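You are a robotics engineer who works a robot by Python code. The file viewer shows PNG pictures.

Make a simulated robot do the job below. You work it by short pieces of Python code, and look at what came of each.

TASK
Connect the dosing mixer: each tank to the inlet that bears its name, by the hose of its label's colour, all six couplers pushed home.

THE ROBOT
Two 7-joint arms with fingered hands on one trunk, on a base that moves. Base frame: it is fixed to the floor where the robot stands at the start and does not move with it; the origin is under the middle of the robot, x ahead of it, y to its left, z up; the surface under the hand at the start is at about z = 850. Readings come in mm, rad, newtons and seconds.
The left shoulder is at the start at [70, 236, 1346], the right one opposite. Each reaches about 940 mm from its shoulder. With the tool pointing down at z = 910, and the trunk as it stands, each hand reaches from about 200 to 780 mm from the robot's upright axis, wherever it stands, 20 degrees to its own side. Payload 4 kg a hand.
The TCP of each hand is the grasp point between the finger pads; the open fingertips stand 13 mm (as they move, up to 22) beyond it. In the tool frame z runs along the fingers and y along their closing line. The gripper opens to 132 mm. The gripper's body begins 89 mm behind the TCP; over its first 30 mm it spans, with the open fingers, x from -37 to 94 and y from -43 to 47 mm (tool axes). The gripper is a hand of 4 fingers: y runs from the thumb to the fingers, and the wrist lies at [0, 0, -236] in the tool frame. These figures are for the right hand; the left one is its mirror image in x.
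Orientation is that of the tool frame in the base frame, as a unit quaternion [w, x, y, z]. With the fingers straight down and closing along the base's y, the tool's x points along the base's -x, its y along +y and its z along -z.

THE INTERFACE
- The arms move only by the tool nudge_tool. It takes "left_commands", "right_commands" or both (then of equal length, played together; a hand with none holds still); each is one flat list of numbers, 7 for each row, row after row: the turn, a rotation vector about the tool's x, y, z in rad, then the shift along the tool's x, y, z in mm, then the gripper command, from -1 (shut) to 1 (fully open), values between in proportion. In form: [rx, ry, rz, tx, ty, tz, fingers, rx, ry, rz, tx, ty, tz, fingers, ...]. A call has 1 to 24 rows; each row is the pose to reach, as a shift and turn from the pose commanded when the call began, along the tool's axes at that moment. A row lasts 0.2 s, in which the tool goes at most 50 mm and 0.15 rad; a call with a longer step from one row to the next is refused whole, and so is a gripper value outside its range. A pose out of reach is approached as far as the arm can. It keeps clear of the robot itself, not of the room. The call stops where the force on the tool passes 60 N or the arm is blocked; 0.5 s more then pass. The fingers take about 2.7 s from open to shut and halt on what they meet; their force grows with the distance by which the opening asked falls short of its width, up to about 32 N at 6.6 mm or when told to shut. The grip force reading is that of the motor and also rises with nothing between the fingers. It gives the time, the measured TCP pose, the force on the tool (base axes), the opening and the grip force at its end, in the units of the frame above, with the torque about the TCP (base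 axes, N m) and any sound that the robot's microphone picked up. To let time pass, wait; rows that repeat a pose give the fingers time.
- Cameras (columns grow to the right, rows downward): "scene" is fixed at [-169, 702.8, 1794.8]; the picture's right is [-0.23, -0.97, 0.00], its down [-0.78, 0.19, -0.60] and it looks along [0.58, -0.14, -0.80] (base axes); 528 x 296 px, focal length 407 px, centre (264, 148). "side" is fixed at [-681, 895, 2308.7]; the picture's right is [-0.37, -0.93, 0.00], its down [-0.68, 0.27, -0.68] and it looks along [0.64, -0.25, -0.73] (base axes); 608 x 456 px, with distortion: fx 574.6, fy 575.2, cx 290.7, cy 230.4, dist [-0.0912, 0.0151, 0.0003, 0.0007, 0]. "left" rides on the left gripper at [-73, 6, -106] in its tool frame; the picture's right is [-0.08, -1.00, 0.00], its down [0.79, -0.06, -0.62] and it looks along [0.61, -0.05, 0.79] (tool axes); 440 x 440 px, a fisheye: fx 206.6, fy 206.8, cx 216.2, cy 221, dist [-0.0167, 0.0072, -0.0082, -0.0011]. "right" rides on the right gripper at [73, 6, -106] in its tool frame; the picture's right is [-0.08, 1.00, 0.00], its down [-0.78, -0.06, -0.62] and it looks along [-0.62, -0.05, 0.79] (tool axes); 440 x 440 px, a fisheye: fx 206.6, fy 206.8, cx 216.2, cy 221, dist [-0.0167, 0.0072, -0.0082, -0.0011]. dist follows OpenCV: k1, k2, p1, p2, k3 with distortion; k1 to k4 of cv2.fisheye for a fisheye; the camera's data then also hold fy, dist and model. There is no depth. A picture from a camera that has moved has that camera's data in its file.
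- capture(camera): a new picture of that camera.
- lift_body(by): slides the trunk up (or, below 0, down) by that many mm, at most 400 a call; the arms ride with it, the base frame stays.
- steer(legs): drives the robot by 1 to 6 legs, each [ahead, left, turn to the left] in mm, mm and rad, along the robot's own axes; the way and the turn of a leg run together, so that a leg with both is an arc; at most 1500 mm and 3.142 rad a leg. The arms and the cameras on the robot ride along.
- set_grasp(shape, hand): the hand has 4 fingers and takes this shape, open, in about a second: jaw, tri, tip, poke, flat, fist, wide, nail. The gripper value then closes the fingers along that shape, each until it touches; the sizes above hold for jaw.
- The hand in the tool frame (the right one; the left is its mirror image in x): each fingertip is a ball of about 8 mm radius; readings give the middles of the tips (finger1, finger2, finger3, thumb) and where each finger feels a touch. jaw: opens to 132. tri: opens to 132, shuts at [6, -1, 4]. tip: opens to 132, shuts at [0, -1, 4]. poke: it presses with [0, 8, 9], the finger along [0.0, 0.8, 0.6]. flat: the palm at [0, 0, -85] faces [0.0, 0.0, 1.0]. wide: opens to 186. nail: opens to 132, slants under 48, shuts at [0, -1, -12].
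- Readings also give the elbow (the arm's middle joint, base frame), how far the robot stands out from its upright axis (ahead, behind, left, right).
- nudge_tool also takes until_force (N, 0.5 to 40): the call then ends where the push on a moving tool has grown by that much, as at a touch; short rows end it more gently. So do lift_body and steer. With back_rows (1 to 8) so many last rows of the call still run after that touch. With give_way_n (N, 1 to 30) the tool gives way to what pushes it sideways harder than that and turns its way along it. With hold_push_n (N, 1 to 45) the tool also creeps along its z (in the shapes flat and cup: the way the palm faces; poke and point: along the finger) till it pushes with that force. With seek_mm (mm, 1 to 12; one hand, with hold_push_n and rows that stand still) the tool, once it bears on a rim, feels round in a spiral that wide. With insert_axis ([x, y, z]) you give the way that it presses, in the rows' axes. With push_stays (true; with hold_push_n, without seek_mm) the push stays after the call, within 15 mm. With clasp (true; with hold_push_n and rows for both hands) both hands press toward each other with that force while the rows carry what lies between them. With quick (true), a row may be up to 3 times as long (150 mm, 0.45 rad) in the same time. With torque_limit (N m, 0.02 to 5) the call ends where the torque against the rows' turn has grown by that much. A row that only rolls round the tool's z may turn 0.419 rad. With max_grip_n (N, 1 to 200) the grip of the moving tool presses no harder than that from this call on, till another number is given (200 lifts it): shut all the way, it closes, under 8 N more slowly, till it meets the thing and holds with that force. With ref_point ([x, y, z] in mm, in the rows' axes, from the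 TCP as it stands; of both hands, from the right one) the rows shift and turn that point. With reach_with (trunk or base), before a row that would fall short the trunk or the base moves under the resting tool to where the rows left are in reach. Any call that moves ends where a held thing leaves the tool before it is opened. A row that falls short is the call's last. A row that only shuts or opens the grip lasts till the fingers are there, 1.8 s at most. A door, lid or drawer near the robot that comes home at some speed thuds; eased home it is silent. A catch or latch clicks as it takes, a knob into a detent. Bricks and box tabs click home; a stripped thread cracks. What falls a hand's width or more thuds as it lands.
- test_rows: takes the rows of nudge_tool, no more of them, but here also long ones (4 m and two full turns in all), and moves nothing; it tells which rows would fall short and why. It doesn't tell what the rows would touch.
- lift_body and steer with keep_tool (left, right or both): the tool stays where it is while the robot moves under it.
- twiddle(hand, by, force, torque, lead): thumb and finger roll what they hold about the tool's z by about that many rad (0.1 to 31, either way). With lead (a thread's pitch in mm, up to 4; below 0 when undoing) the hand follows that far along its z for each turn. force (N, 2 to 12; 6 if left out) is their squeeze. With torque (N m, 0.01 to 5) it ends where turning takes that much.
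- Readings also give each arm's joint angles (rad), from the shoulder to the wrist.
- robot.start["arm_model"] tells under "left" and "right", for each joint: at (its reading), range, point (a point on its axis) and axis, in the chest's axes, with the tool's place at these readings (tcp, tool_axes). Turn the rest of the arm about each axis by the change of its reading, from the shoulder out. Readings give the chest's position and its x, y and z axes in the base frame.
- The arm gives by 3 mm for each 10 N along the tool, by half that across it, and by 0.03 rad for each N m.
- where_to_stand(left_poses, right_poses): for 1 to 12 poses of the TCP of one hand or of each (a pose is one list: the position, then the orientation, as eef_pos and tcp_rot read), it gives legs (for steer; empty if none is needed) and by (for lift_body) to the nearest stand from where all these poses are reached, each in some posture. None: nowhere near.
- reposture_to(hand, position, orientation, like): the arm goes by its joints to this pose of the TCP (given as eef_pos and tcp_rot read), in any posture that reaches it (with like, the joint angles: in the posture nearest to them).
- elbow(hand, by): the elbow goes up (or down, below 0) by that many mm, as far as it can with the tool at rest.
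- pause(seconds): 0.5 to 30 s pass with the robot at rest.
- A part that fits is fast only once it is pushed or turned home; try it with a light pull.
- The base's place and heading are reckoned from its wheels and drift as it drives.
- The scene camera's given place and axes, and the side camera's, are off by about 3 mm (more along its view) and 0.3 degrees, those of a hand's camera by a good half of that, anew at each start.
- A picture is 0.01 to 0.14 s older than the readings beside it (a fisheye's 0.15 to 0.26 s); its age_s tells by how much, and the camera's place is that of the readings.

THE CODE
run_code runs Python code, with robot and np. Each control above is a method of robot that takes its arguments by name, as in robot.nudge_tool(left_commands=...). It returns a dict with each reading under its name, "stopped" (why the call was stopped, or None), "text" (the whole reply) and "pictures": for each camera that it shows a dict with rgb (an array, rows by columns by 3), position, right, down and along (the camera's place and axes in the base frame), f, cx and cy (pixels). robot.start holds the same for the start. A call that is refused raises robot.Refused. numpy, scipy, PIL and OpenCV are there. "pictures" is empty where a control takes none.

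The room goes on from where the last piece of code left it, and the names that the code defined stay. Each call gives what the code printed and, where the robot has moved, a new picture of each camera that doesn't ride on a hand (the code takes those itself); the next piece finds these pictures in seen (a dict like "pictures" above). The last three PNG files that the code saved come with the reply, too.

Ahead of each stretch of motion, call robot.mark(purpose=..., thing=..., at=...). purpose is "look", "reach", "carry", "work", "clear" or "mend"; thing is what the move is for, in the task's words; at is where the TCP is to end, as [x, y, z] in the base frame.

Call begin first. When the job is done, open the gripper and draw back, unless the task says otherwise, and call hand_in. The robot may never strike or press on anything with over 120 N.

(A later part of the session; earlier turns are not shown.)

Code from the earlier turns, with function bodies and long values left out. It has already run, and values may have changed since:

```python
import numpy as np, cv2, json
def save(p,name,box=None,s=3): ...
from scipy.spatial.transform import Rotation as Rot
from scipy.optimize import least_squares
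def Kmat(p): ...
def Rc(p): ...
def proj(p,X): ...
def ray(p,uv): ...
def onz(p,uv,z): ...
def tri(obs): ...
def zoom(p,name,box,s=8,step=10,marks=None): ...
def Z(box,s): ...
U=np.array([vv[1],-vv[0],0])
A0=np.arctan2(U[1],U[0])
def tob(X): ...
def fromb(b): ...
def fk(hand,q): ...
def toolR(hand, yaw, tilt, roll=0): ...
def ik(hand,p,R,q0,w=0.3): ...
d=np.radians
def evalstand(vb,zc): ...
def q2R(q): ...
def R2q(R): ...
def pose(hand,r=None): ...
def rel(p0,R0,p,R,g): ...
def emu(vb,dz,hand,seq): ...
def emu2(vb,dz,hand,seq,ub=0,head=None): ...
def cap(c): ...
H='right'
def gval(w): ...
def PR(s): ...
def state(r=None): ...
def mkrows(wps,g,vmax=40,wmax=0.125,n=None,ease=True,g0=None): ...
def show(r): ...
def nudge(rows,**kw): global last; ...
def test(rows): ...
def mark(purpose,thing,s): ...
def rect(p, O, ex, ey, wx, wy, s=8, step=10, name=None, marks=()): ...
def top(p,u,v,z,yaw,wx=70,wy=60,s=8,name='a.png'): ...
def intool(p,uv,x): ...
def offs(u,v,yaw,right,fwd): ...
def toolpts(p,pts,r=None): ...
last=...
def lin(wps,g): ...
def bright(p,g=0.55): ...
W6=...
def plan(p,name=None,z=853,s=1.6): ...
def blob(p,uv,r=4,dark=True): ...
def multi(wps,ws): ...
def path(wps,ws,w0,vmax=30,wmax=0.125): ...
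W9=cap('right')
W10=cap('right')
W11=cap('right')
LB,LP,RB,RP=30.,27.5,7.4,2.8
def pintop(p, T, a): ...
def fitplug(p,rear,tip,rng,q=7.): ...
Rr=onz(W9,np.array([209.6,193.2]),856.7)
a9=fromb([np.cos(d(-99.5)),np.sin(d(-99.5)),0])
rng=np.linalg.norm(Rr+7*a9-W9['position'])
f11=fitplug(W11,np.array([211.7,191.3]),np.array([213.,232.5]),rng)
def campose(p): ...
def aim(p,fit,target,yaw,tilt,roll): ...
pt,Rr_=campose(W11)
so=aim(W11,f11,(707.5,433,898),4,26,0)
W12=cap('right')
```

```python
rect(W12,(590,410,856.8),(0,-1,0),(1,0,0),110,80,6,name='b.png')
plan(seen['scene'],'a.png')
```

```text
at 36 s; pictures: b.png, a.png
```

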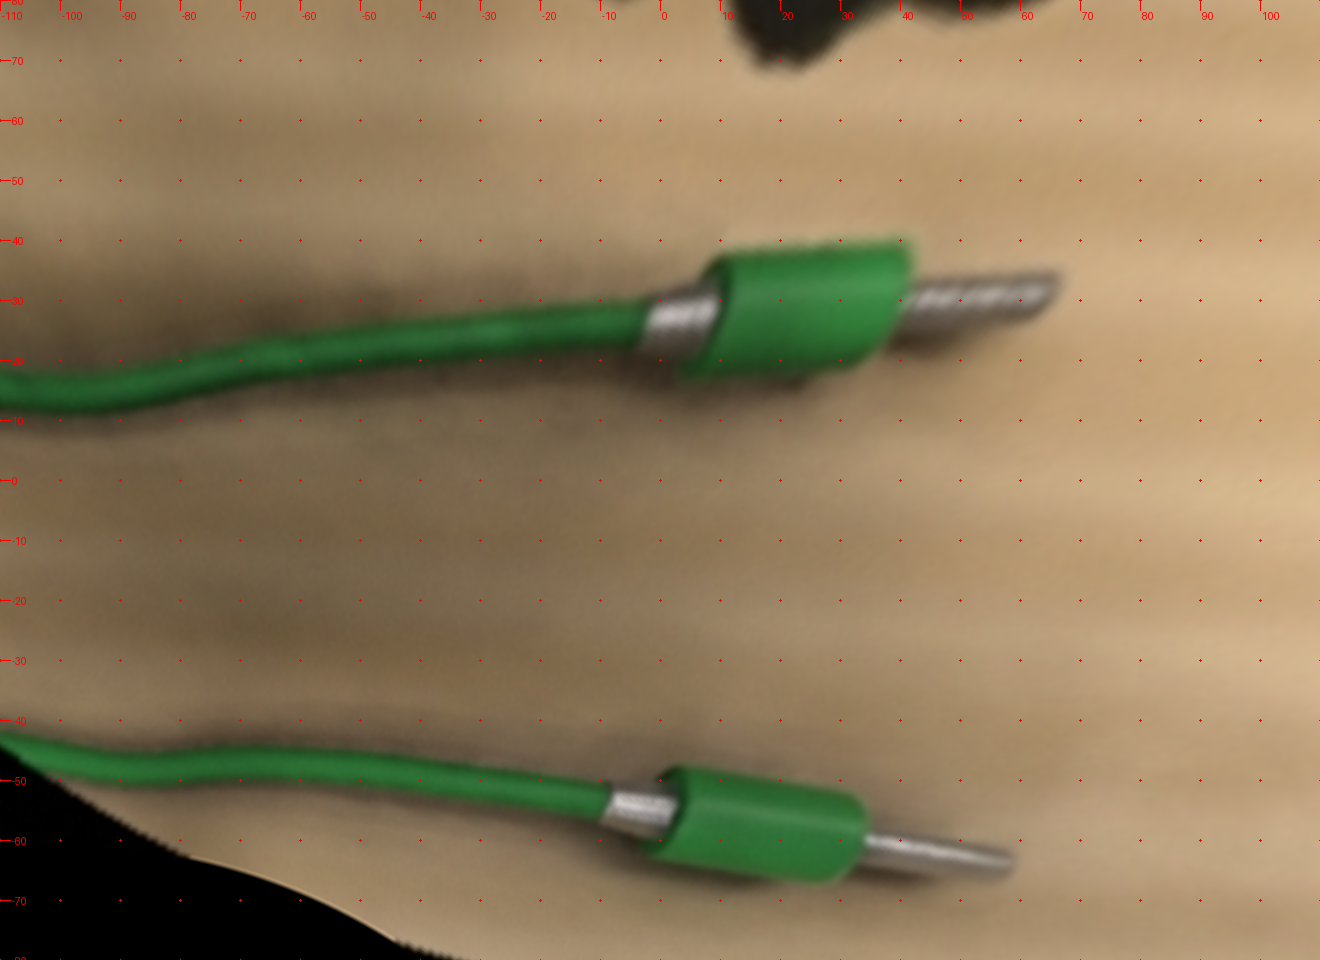

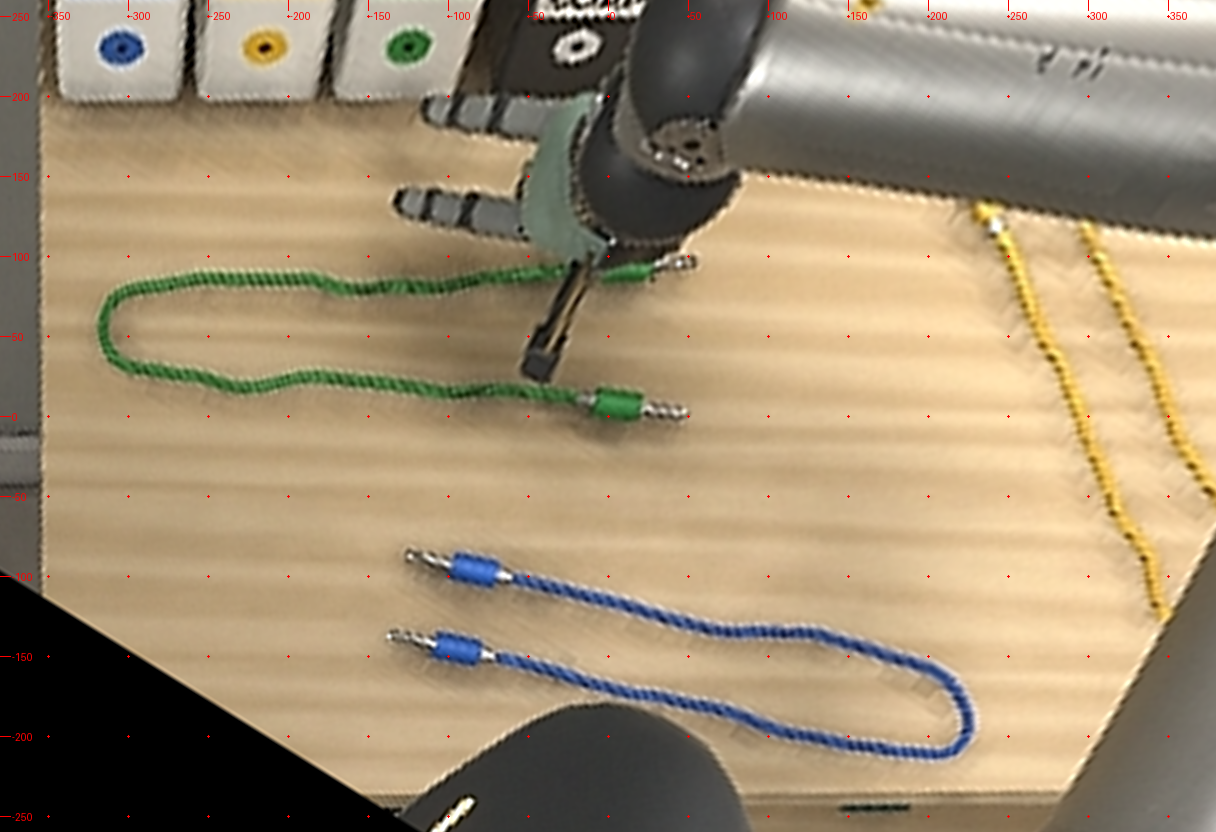

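```python
GT=np.array([0,-1,-10.])
def PR(s):
    R=toolR(H,A0+d(s[3]),d(s[4]),d(s[5]));return fromb(s[:3])-R@GT,R
def state(r=None):
    p,R=pose(H,r);G=tob(p+R@GT)
    def f(a): return Rot.from_matrix(toolR(H,A0+d(a[0]),d(a[1]),d(a[2]))@R.T).as_rotvec()
    y0=np.degrees(np.arctan2(-R[1,0],-R[0,0])-A0)
    return np.r_[G,least_squares(f,[y0,20,0]).x]
hov=(601,395,888,-83,12,1)
mark("mend","green hose's first coupler",hov)
last=robot.set_grasp(shape='nail',hand='right');show(last)
rows=path([(603,405,900,-55,18,1),hov],[60,42,42],132,vmax=12,wmax=0.11);print(len(rows)//7)
t=robot.test_rows(right_commands=rows)['text'];print(t)
if 'every row' in t:
    nudge(rows)
    W13=cap('right');save(bright(W13,.7),'a.png',None,2.5)
```

```text
t 37.4 stop None state [617.69 428.41 911.8  -18.19  27.18  -0.03] F [ 0.38  0.19 -0.1 ] T [-0.02, 0.0, 0.01] w 131.7 gf 0.0
    right_fingertips: [[23.4, 100.8, -10.9], [0.2, 71.4, 5.6], [-23.3, 101.9, -11.7], [-0.4, -69.8, 5.8]]
    right_joint angles: [1.909, 0.478, -2.192, 1.773, -1.063, -0.271, 1.571]
    right_elbow: [271.0, 354.5, 1318.3]
13
every row is in reach
right fingertips at the last pose, as now bent (base frame): [[529.0, 628.0, 885.0], [513.0, 592.0, 874.0], [549.0, 588.0, 897.0], [387.0, 532.0, 871.0]]
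t 40.5 stop None state [602.51 395.35 888.28 -83.    11.68   0.88] F [ 0.63  0.   -0.3 ] T [-0.01, 0.02, 0.0] w 37.4 gf 0.1
    right_fingertips: [[23.6, 99.0, -9.7], [0.3, 23.0, -12.6], [-23.0, 94.9, -6.8], [0.3, -30.1, -12.3]]
    right_joint angles: [1.791, 0.403, -2.1, 1.395, -1.312, 0.127, 2.416]
    right_elbow: [279.3, 386.0, 1282.1]
    right joints allow a turn about the tool's z of: [0.524, -5.585]
at 40 s; pictures: scene, side, a.png
```

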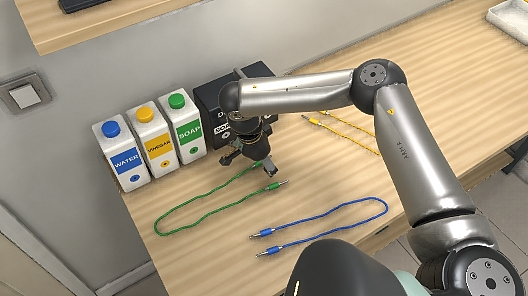

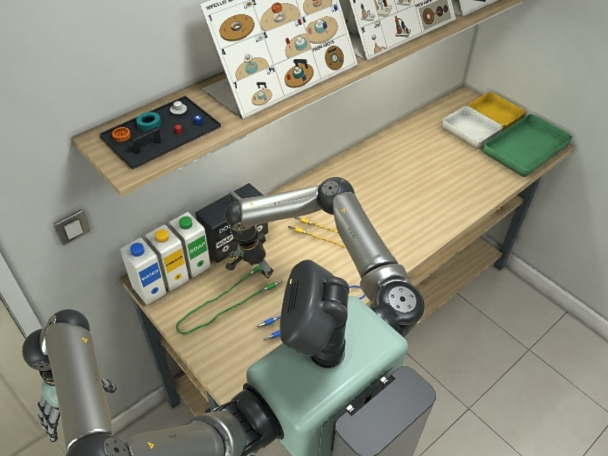

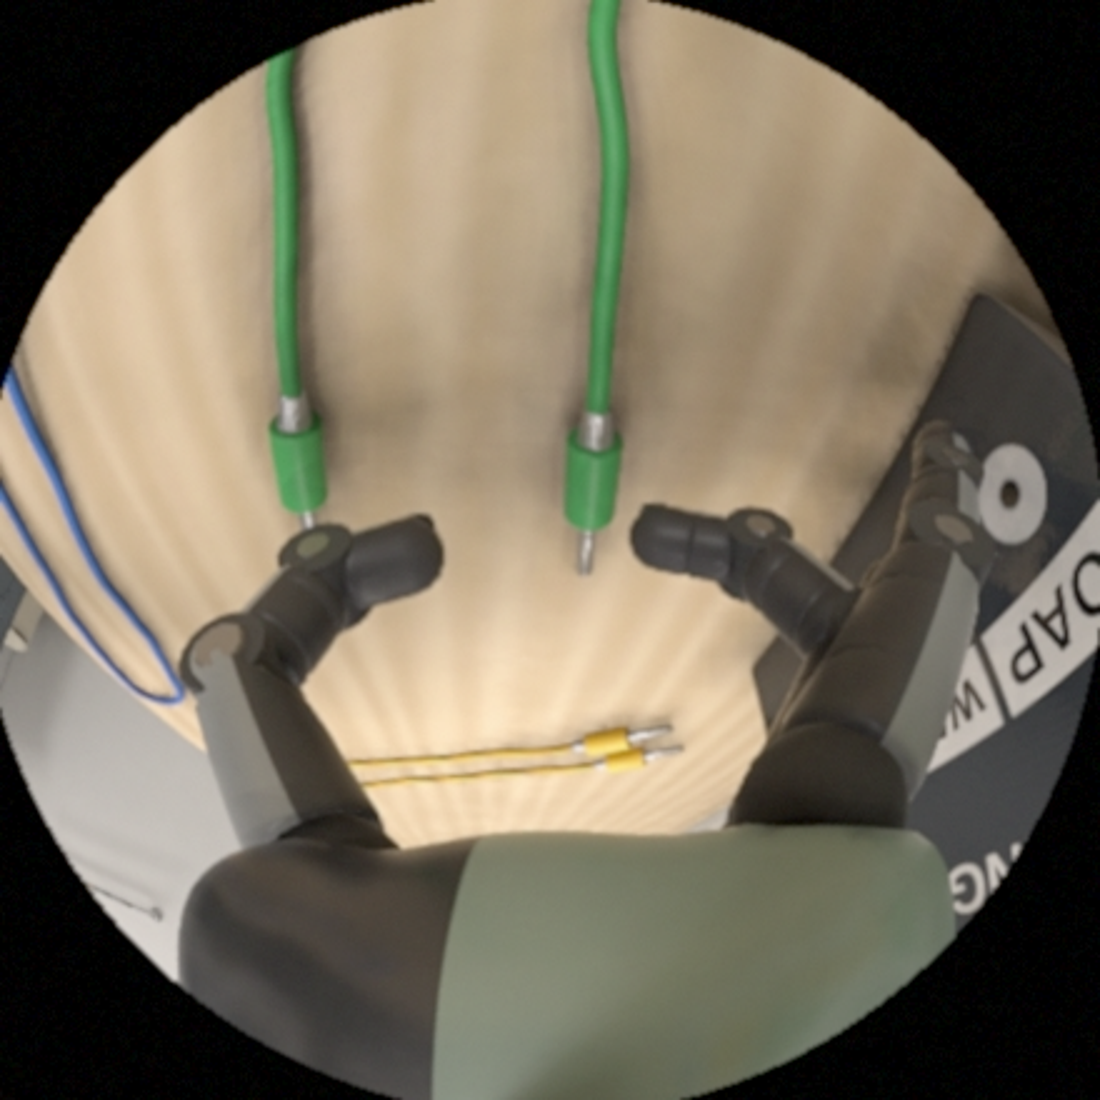

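```python
s=state();top(W13,s[0],s[1],856.8,s[3],80,50,7,name='a.png');zoom(bright(W13),'b.png',(105,150,330,260),6,10,marks=toolpts(W13,last['right_fingertips']))
print(s,tob(campose(W13)[0]+campose(W13)[1]@GT))
```

```text
[602.51 395.35 888.28 -83.    11.68   0.88] [601.57 395.88 887.12]
at 40 s; pictures: a.png, b.png
```

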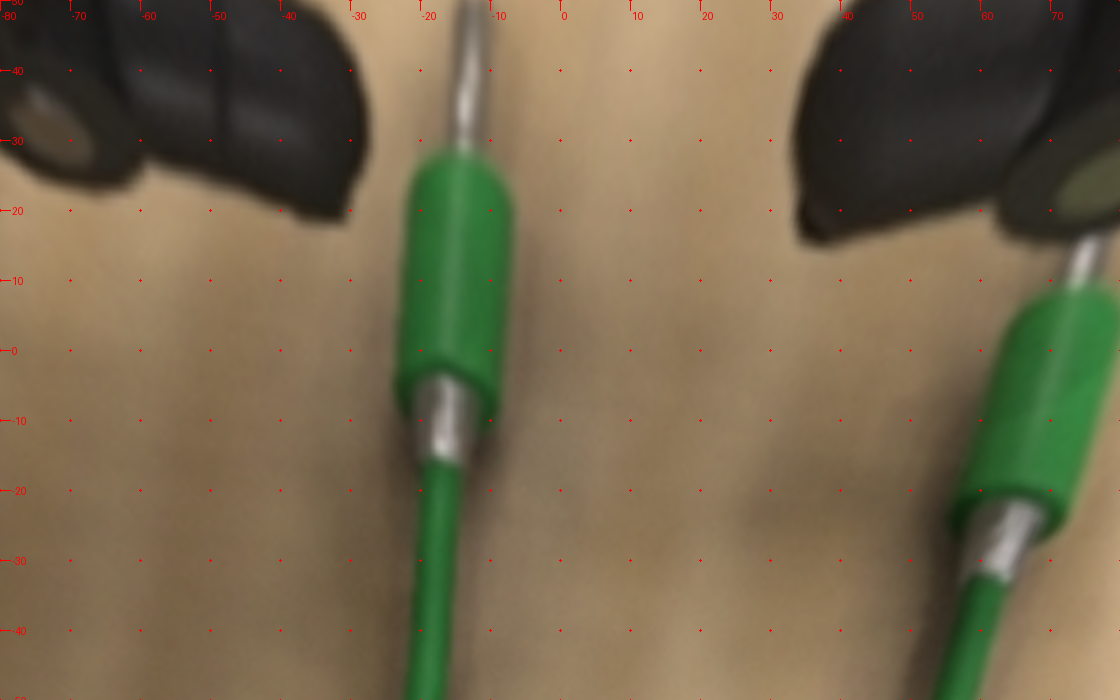

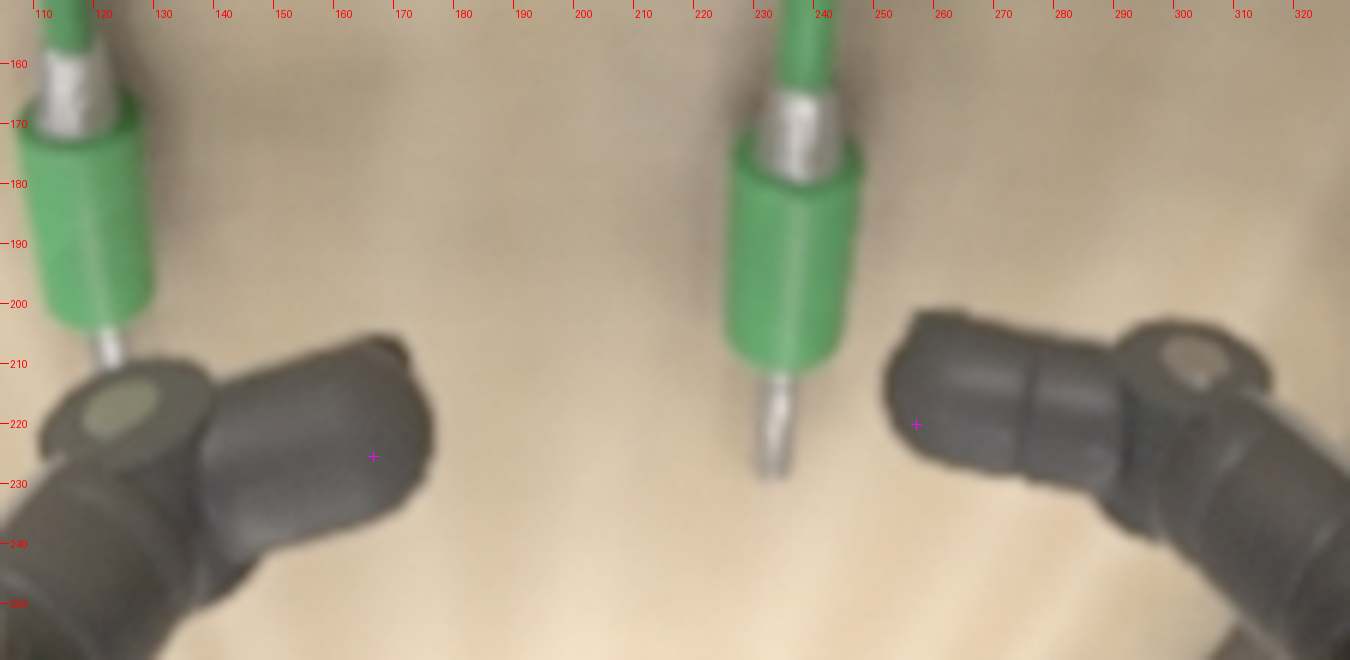

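```python
p0,R0=campose(W13)
for nm,uv,x in [('f ball',(263.5,214.5),0),('f nail',(256.5,201.5),5.5),('t ball',(163,222),0),('t nail',(170.5,206),6)]: print(nm,intool(W13,uv,x))
X,e=tri([(W6,np.array([219.9,227.9])),(W13,blob(W13,(404,197.5),6))]);print('mS',tob(X),e)
s=state();gp=offs(s[0],s[1],s[3],-2.0,0.5);yw=-83
mark("mend","green hose's first coupler",(gp[0],gp[1],858,yw,8,.5))
nudge(lin([(gp[0],gp[1],z,yw,tl,.5) for z,tl in ((884,10),(876,8.5),(868,8))],gval(46)))
nudge(lin([(gp[0],gp[1],z,yw,8,.5) for z in (864,861,859,857,855,853)],gval(46)),until_force=4)
W14=cap('right');s=state();top(W14,s[0],s[1],856.8,s[3],80,50,7,name='a.png');save(bright(W14,.7),'b.png',None,2.5)
```

```text
f ball [ 0.   28.36 -9.15]
f nail [ 5.5  24.87 -3.15]
t ball [  0.   -31.99 -10.39]
t nail [  6.   -27.36  -2.62]
mS [722.58 432.55 898.51] [array([-0.4,  0.9]), array([-0.2, -0.6])]
t 41.6 stop None state [603.82 394.81 867.39 -83.13   8.25   0.49] F [-0.09 -0.6   0.2 ] T [-0.01, 0.03, 0.05] w 44.1 gf 0.2
    right_fingertips: [[23.3, 102.3, -11.9], [-0.2, 31.5, -10.9], [-23.1, 98.8, -8.2], [-0.7, -32.5, -13.4]]
    right_joint angles: [1.758, 0.422, -2.115, 1.365, -1.243, 0.152, 2.382]
    right_elbow: [284.4, 377.3, 1273.5]
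    right joints allow a turn about the tool's z of: [0.698, -5.585]
t 43.5 stop stopped in row 6 (right hand): the force on the tool changed by as much as was asked; the commanded pose now lies on the row's line, as far along as the tool got state [606.12 393.83 858.59 -82.45   7.82   0.7 ] F [-0.6  -0.54  1.4 ] T [0.02, 0.05, 0.01] w 44.1 gf 0.0
    right_fingertips: [[23.3, 102.3, -11.9], [-0.2, 31.5, -10.9], [-23.1, 98.8, -8.2], [0.2, -31.9, -13.3]]
    right_touch: [-, [4.9, 26.6, -2.6], -, [5.7, -25.6, -2.5]]
    right_joint angles: [1.737, 0.424, -2.115, 1.353, -1.223, 0.14, 2.368]
    right_elbow: [282.9, 377.9, 1267.5]
    right joints allow a turn about the tool's z of: [0.698, -5.585]
    stopped in row 6 (right hand): the force on the tool changed by as much as was asked; the commanded pose now lies on the row's line, as far along as the tool got
at 43 s; pictures: scene, side, a.png, b.png
```

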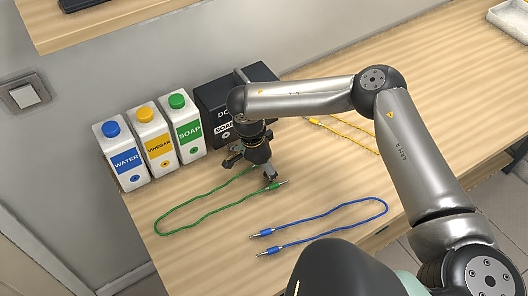

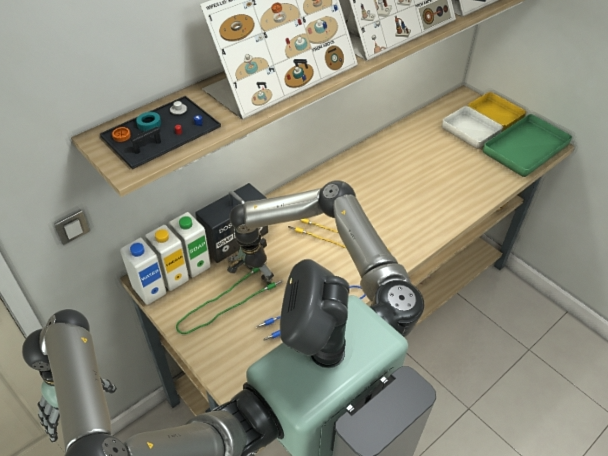

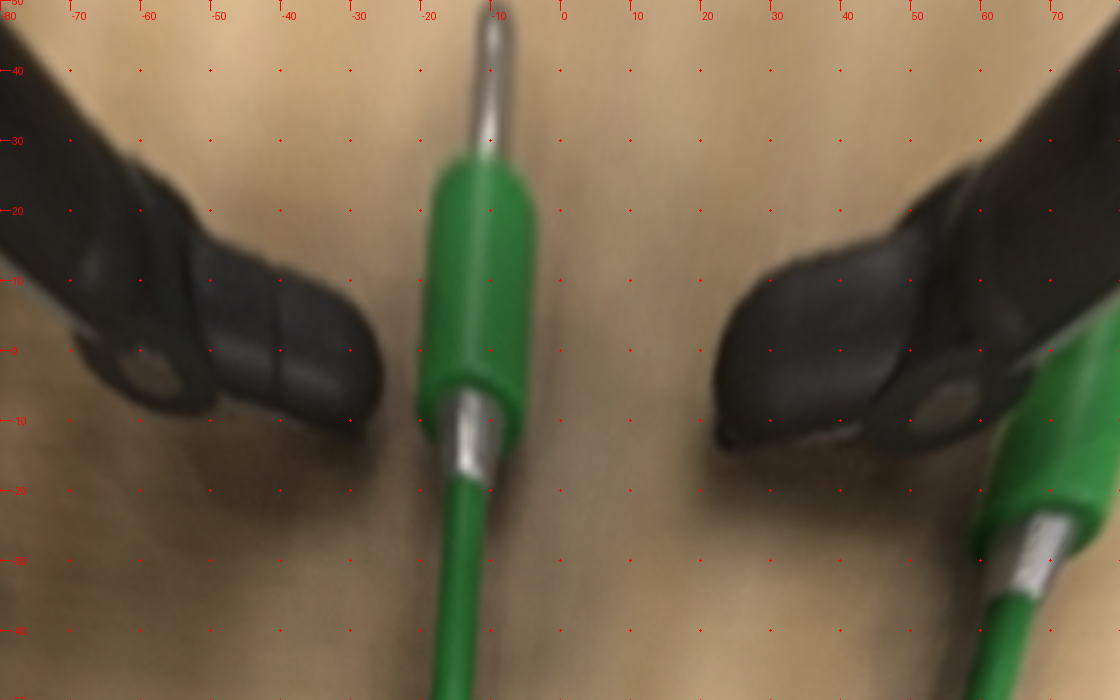

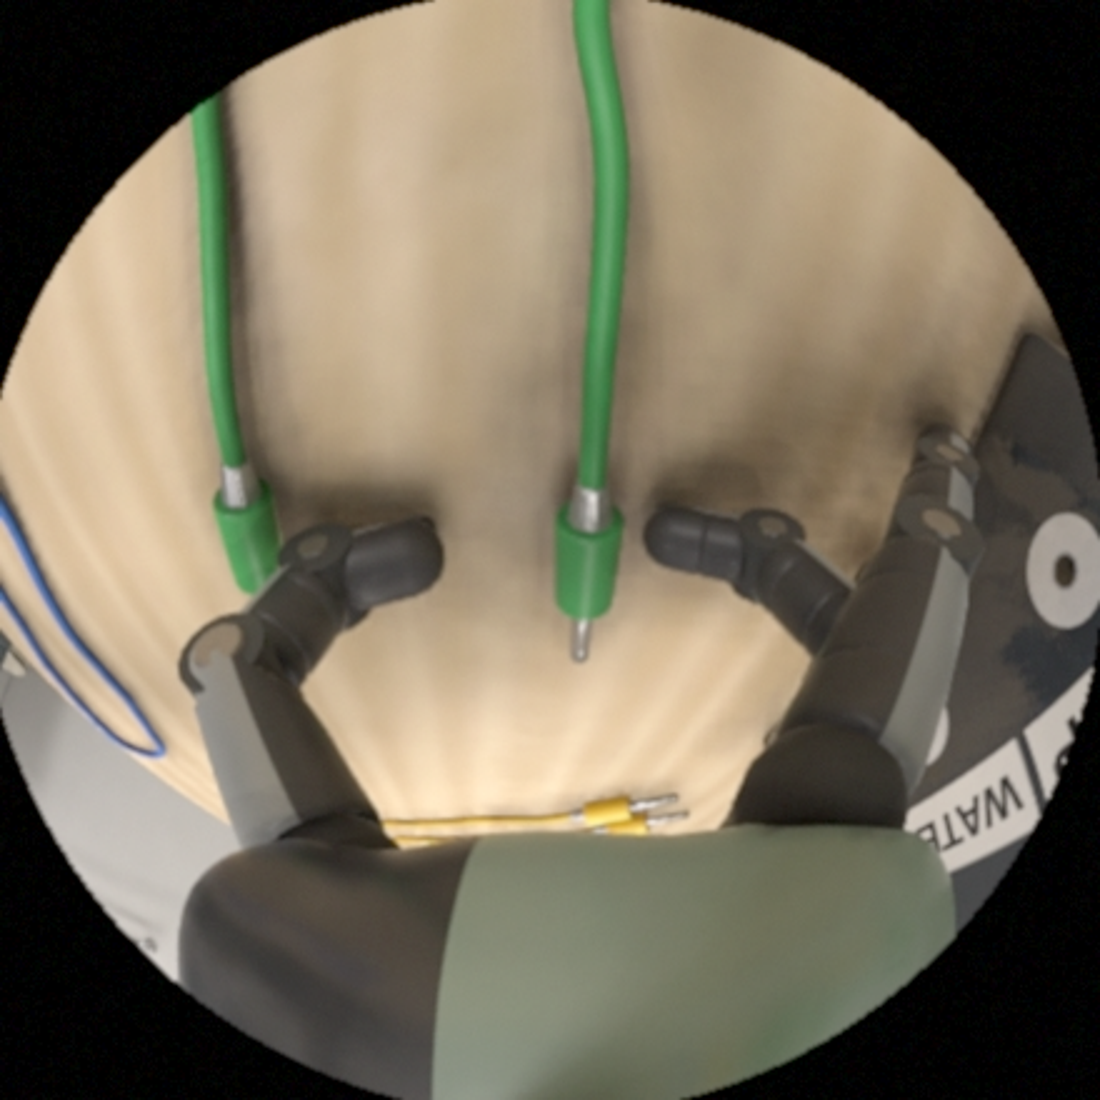

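```python
nudge([0,0,0,-1.5,0,0,-1]*8,max_grip_n=20,hold_push_n=3)
W15=cap('right');s=state();top(W15,s[0],s[1],856.8,s[3],50,55,7,name='a.png');zoom(bright(W15),'b.png',(160,180,280,280),9,5,marks=toolpts(W15,last['right_fingertips']))
```

```text
t 45.6 stop None state [606.1  392.67 857.39 -82.52   7.88   1.02] F [ 0.44 -0.25  2.1 ] T [0.14, -0.23, -0.03] w 12.0 gf 20.3
    right_mean force: [-0.25, -0.16, 2.22]
    right_fingertips: [[23.0, 100.7, -10.9], [0.4, 9.6, -12.1], [-22.3, 96.8, -7.4], [0.4, -18.1, -13.9]]
    right_touch: [[23.1, 101.5, -5.3], [1.3, 4.8, -13.2], -, [-0.3, -11.9, -12.2]]
    right_joint angles: [1.735, 0.429, -2.115, 1.356, -1.22, 0.134, 2.367]
    right_elbow: [282.5, 376.6, 1264.6]
    right joints allow a turn about the tool's z of: [0.698, -5.585]
at 46 s; pictures: scene, side, a.png, b.png
```

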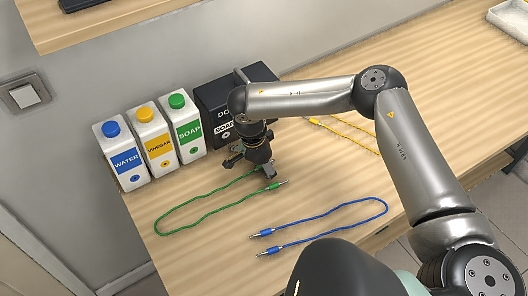

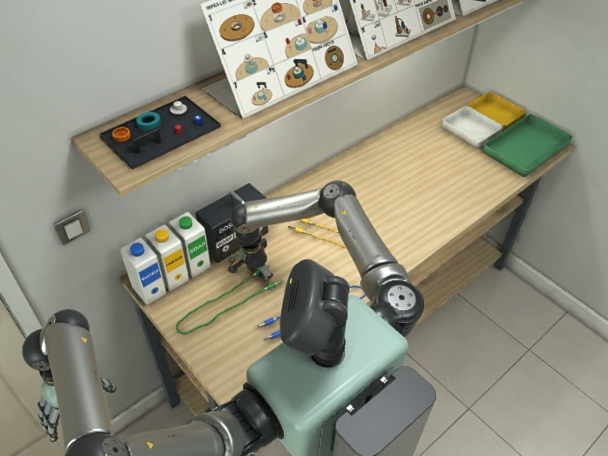

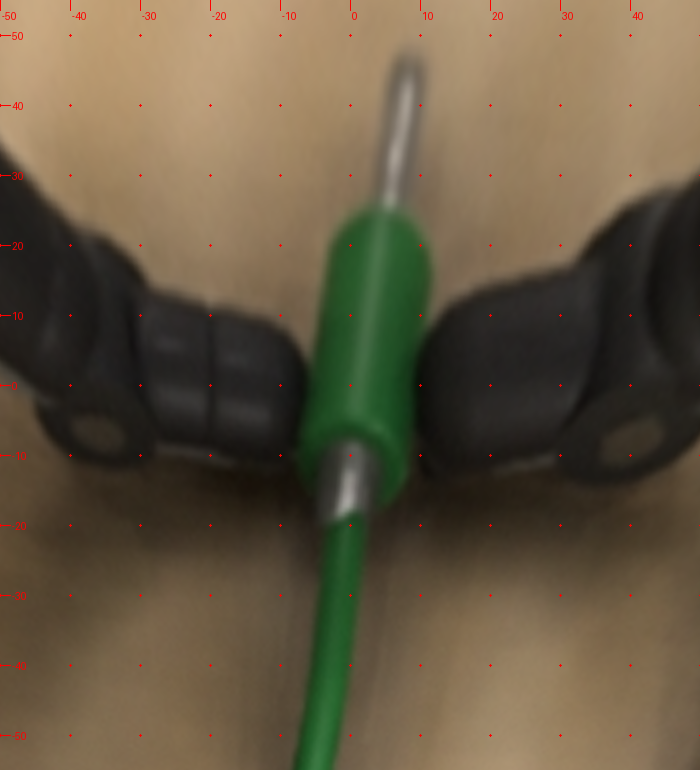

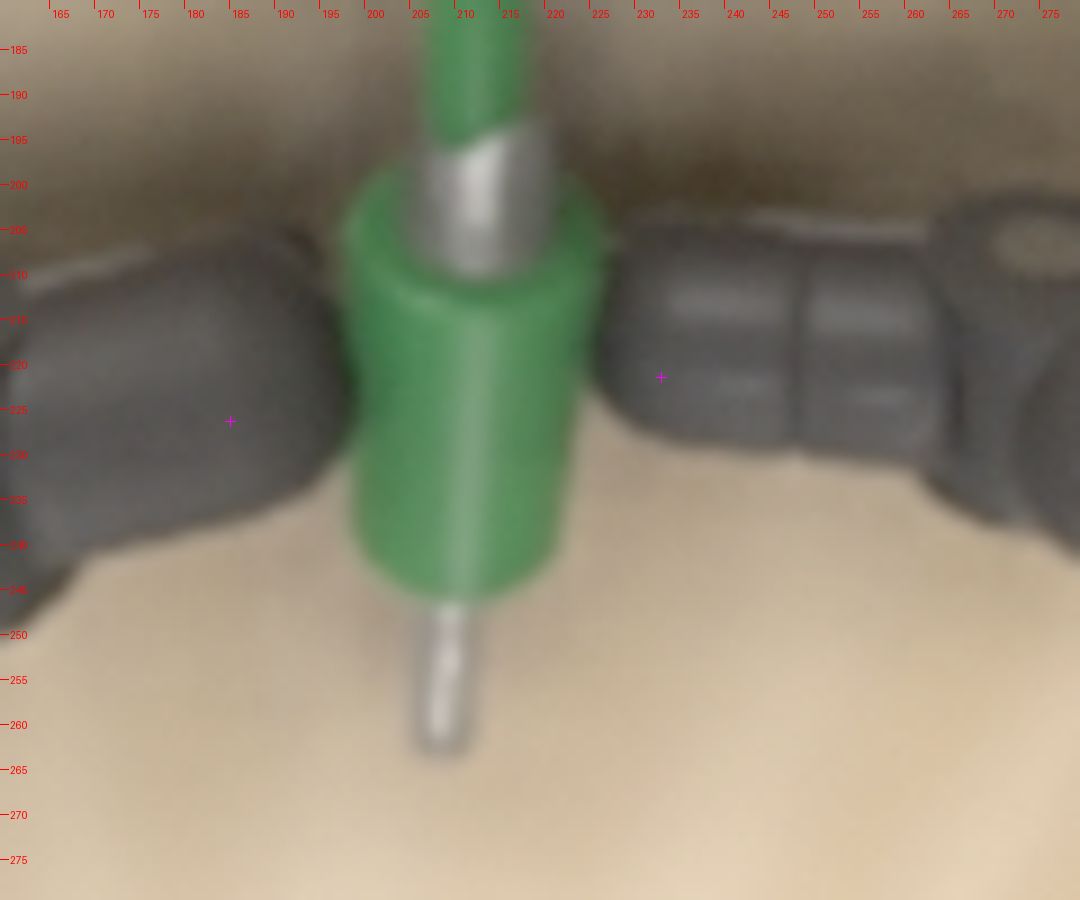

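```python
def aim(p,fit,target,yaw,tilt,roll):
    pt,R=campose(p);tt=R.T@(fromb(fit['tip'])-pt);Rn=toolR(H,A0+d(yaw),d(tilt),d(roll))
    G=tob(fromb(target)-Rn@tt+Rn@GT);return tuple(float(x) for x in (G[0],G[1],G[2],yaw,tilt,roll))
def rangeof(p,rear,yaw,q=10.,z=857.0):
    Rr=onz(p,np.array(rear,float),z);a=fromb([np.cos(d(yaw)),np.sin(d(yaw)),0]);return np.linalg.norm(Rr+q*a-p['position'])
rng=rangeof(W15,(212.3,204.6),-90);f=fitplug(W15,np.array([212.3,204.6]),np.array([208.6,264.]),rng,10);print(rng,f)
s=state();so=aim(W15,f,(707.5,432.8,898.3),s[3]-f['yaw'],8,0.5);print(so)
rows=mkrows([(s[0]-3,s[1],872,s[3],8,.5),(601,410,893,-50,8,.5),(630,428,900,-15,8,.5),so],-1,vmax=16,wmax=0.135);print(len(rows)//7)
t=robot.test_rows(right_commands=rows)['text'];print(t)
if 'every row' in t:
    mark("carry","green hose's first coupler to the SOAP inlet",so)
    nudge(rows)
    W16=cap('right');zoom(bright(W16),'b.png',(170,190,260,300),9,5);save(bright(W16,.8),'a.png',None,2)
```

```text
119.4541924228845 {'Q': array([604.16, 395.01, 856.91]), 'tip': array([603.73, 347.52, 856.07]), 'yaw': np.float64(-90.51377151220346), 'pitch': np.float64(-1.0186181144663338)}
(661.287921295495, 434.28424898183977, 898.440126967911, 7.993382768684626, 8.0, 0.5)
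18
every row is in reach
right fingertips at the last pose, as now bent (base frame): [[425.0, 701.0, 896.0], [486.0, 630.0, 899.0], [468.0, 718.0, 898.0], [498.0, 604.0, 901.0]]
t 49.7 stop None state [659.08 434.5  897.01   7.9    7.39   0.4 ] F [-0.09  0.03  0.4 ] T [-0.03, -0.03, -0.04] w 10.0 gf 9.6
    right_fingertips: [[23.6, 86.1, 0.2], [0.3, 10.9, -10.4], [-23.1, 78.5, 3.2], [0.5, -18.3, -12.6]]
    right_touch: [-, [1.5, 5.2, -10.9], -, [-0.7, -10.6, -12.5]]
    right_joint angles: [1.834, 0.379, -2.199, 1.292, -1.018, 0.284, 0.817]
    right_elbow: [277.8, 391.0, 1299.9]
    right joints allow a turn about the tool's z of: [2.443, -4.014]
at 50 s; pictures: scene, side, b.png, a.png
```

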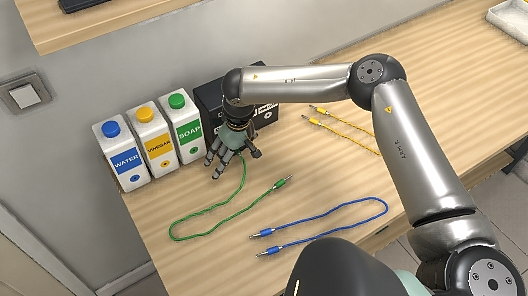

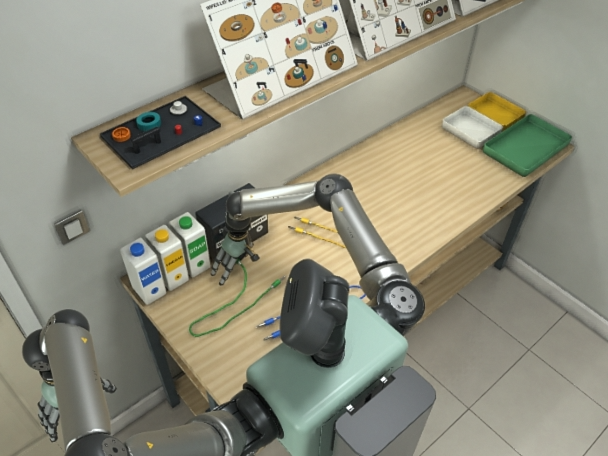

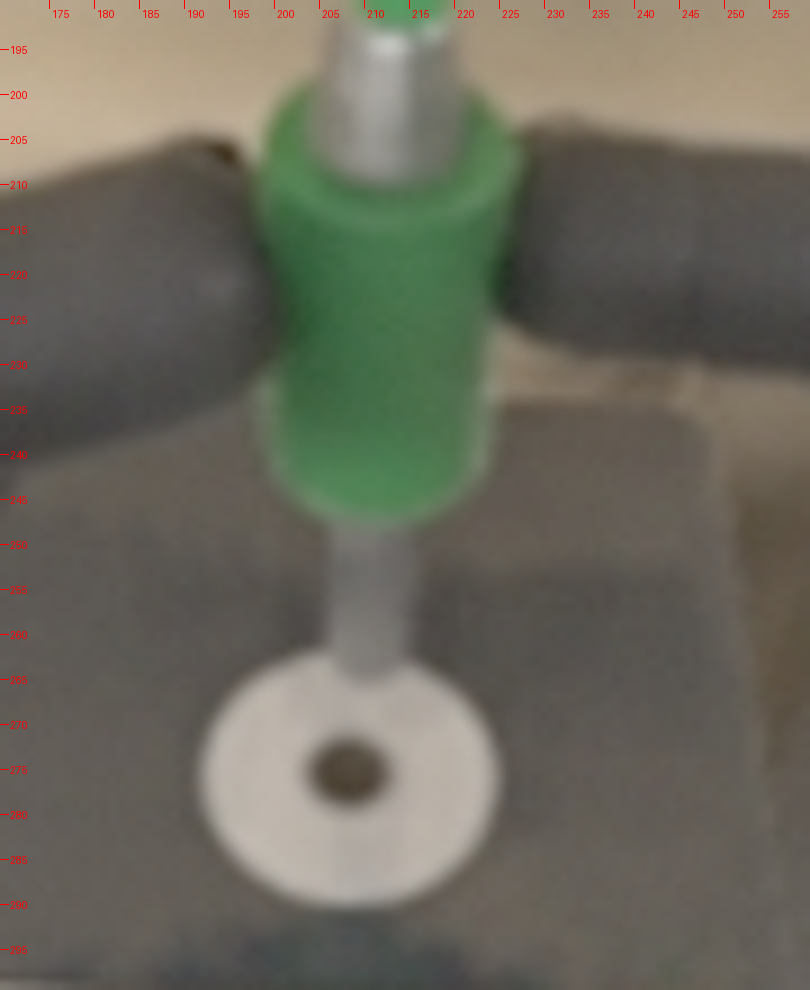

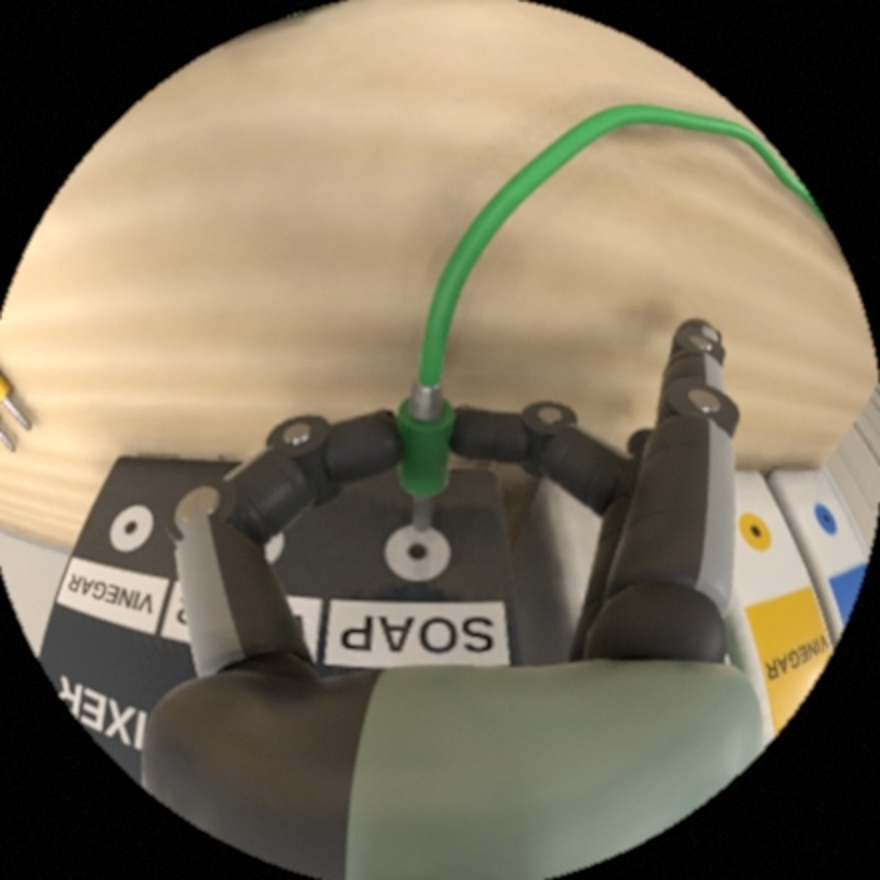

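```python
h16=blob(W16,(208.4,275.4),8);print(h16)
o=[(W6,np.array([219.9,227.9])),(W13,blob(W13,(404,197.5),6)),(W14,blob(W14,(426,228),7)),(W16,h16)]
X,e=tri(o);print('mS',tob(X),e)
def onu(p,uv,u):
    dd=ray(p,uv);return tob(p['position']+dd*(u-p['position']@U)/(dd@U))
print([onu(W16,h16,u) for u in (721,722.5,724)])
for rg in (rng,rng-4): print(fitplug(W16,np.array([213.2,205.2]),np.array([210.3,265.7]),rg,10))
pt,Rr_=campose(W16);print(tob(pt+Rr_@GT),state())
print(onu(W16,blob(W16,(65.5,263.5),5),722.5),onu(W16,blob(W16,(377.5,266),4),722.5),onu(W16,blob(W16,(412.5,259.5),3),722.5))
```

```text
[208.41 275.33]
mS [723.57 433.65 898.66] [array([0.8, 1.2]), array([ 1.4, -1.6]), array([-1. ,  0.9]), array([-1.1, -1. ])]
[array([721.  , 434.52, 901.05]), array([722.5 , 434.56, 900.2 ]), array([724.  , 434.6 , 899.36])]
{'Q': array([658.4 , 434.84, 898.78]), 'tip': array([705.89, 435.55, 898.74]), 'yaw': np.float64(0.8514778422152806), 'pitch': np.float64(-0.041406418905755894)}
{'Q': array([655.64, 434.7 , 901.67]), 'tip': array([703.12, 435.45, 900.43]), 'yaw': np.float64(0.9058783307189402), 'pitch': np.float64(-1.5014849504440249)}
[659.37 435.77 897.89] [659.08 434.5  897.01   7.9    7.39   0.4 ]
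[722.5  296.01 901.32] [722.5 621.7 898.9] [722.5  709.66 898.04]
at 50 s; pictures: none, as the robot has not moved
```

```python
def shifts(lst,g=-1):
    R=pose(H)[1];return [float(v) for b in lst for v in [0,0,0]+list(R.T@fromb(b))+[g]]
s=state();mark("work","green hose's first coupler into the SOAP inlet",(s[0]+27,s[1]-1,s[2],s[3],s[4],s[5]))
nudge(shifts([(x,-1.0,0.3) for x in (5,10,14,17,19.5,22,24.5,27)]),until_force=3)
W17=cap('right');zoom(bright(W17),'b.png',(170,190,260,300),9,5);save(bright(W17,.8),'a.png',None,2)
```

```text
t 52.0 stop stopped in row 8 (right hand): the force on the tool changed by as much as was asked; the commanded pose now lies on the row's line, as far along as the tool got state [685.37 433.61 898.01   7.78   7.7    0.22] F [0.38 0.19 0.3 ] T [-0.02, 0.0, -0.03] w 10.0 gf 11.8
    right_fingertips: [[23.6, 86.1, 0.2], [0.3, 10.9, -10.4], [-23.1, 78.5, 3.2], [-0.2, -16.6, -13.4]]
    right_touch: [-, [1.1, 4.9, -11.0], -, [-1.3, -10.9, -13.6]]
    right_joint angles: [1.805, 0.316, -2.215, 1.138, -1.018, 0.349, 0.754]
    right_elbow: [278.3, 414.5, 1290.7]
    right joints allow a turn about the tool's z of: [2.618, -4.014]
    stopped in row 8 (right hand): the force on the tool changed by as much as was asked; the commanded pose now lies on the row's line, as far along as the tool got
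at 52 s; pictures: scene, side, b.png, a.png
```

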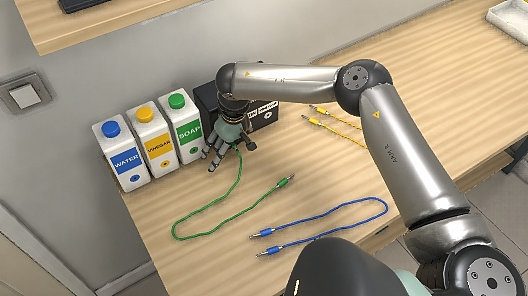

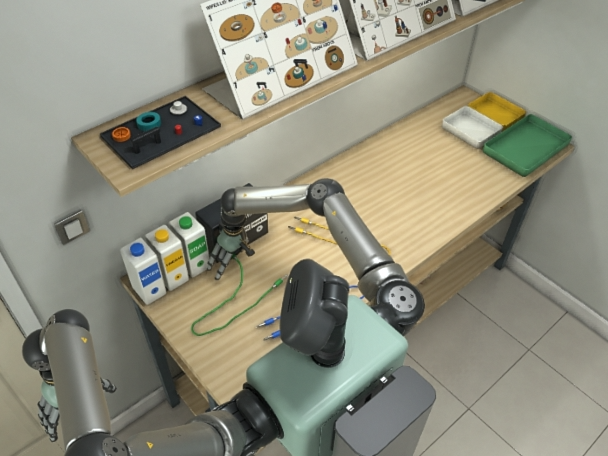

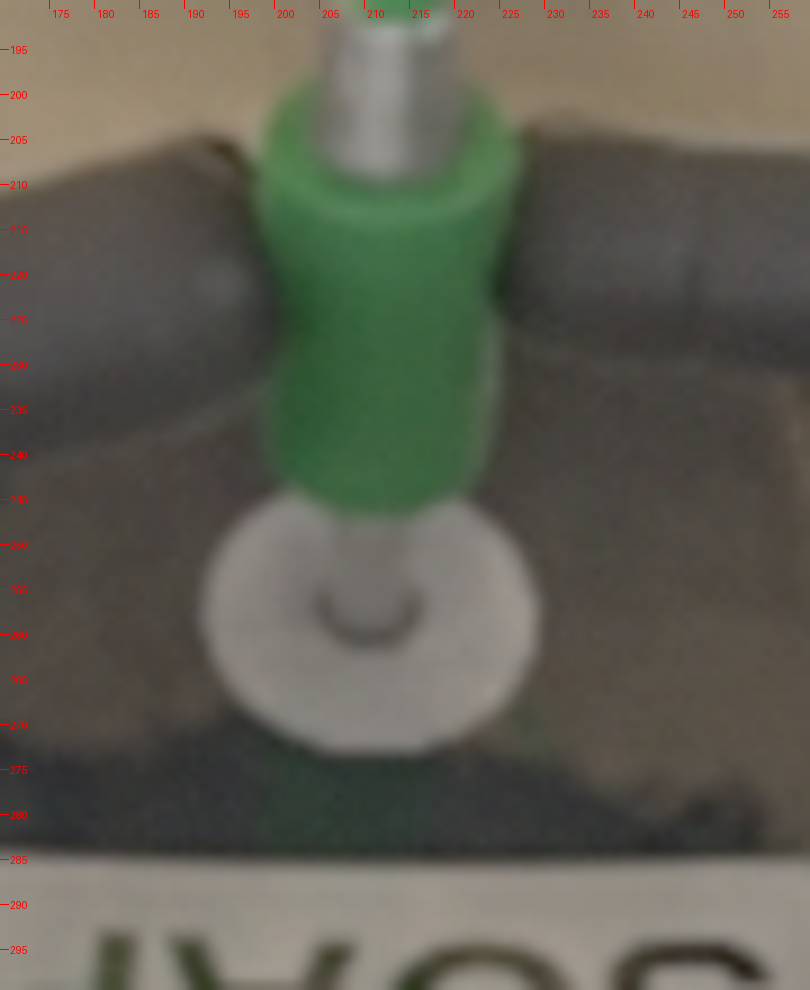

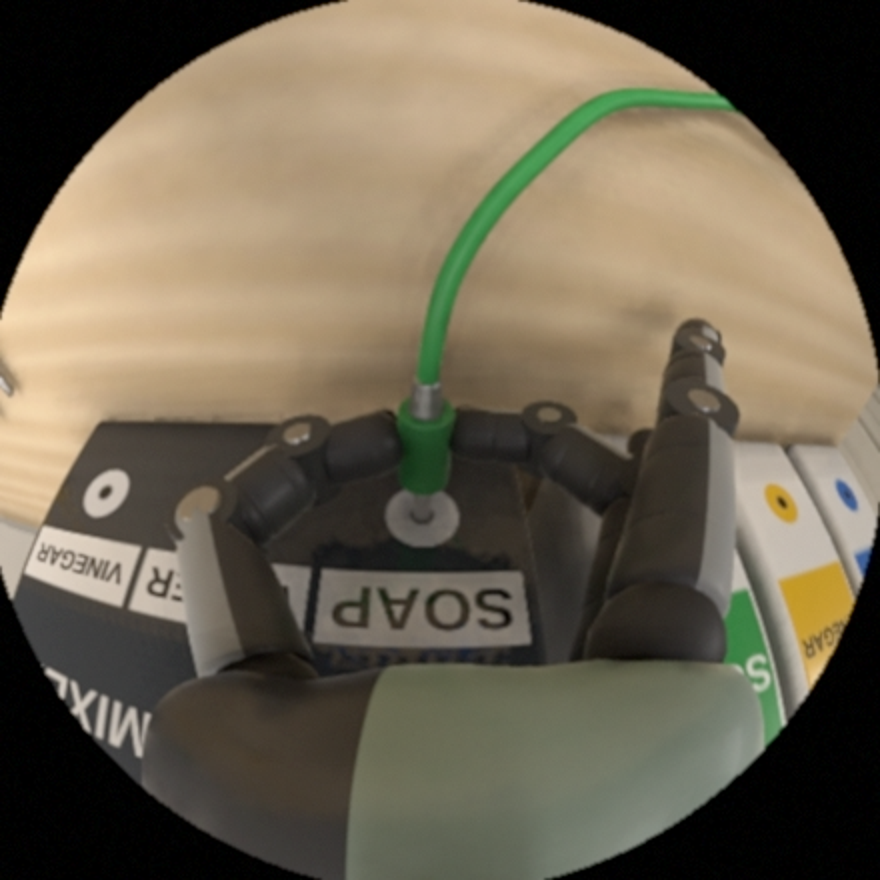

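```python
GT=np.array([0,-2.8,-12.])
s=state();print(s)
wp=[(s[0]+du,s[1],s[2],yw,tl,s[5]) for du,yw,tl in ((0.5,8,12),(2,8.5,17),(5,9.5,22),(8,10.5,26),(11,11.5,29),(13,12,30))]
mark("work","green hose's first coupler into the SOAP inlet",wp[-1])
nudge(lin(wp,-1),until_force=7)
W18=cap('right');zoom(bright(W18),'b.png',(170,190,260,300),9,5);save(bright(W18,.8),'a.png',None,2)
```

```text
[685.35 431.78 899.98   7.78   7.7    0.22]
t 53.8 stop stopped in row 6 (right hand): the force on the tool changed by as much as was asked; the commanded pose now lies on the row's line, as far along as the tool got state [694.23 431.86 898.03  10.95  28.45   0.36] F [0.98 0.1  0.  ] T [-0.01, 0.04, -0.1] w 9.0 gf 20.4
    right_fingertips: [[23.6, 86.1, 0.2], [-0.4, 10.0, -12.1], [-23.1, 78.5, 3.2], [-0.2, -16.6, -13.4]]
    right_touch: [-, [1.5, 4.9, -11.7], -, [-1.8, -11.3, -10.3]]
    right_joint angles: [1.791, 0.572, -2.138, 1.527, -0.766, -0.14, 0.768]
    right_elbow: [273.1, 325.7, 1282.1]
    right joints allow a turn about the tool's z of: [2.618, -4.014]
    stopped in row 6 (right hand): the force on the tool changed by as much as was asked; the commanded pose now lies on the row's line, as far along as the tool got
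at 54 s; pictures: scene, side, b.png, a.png
```

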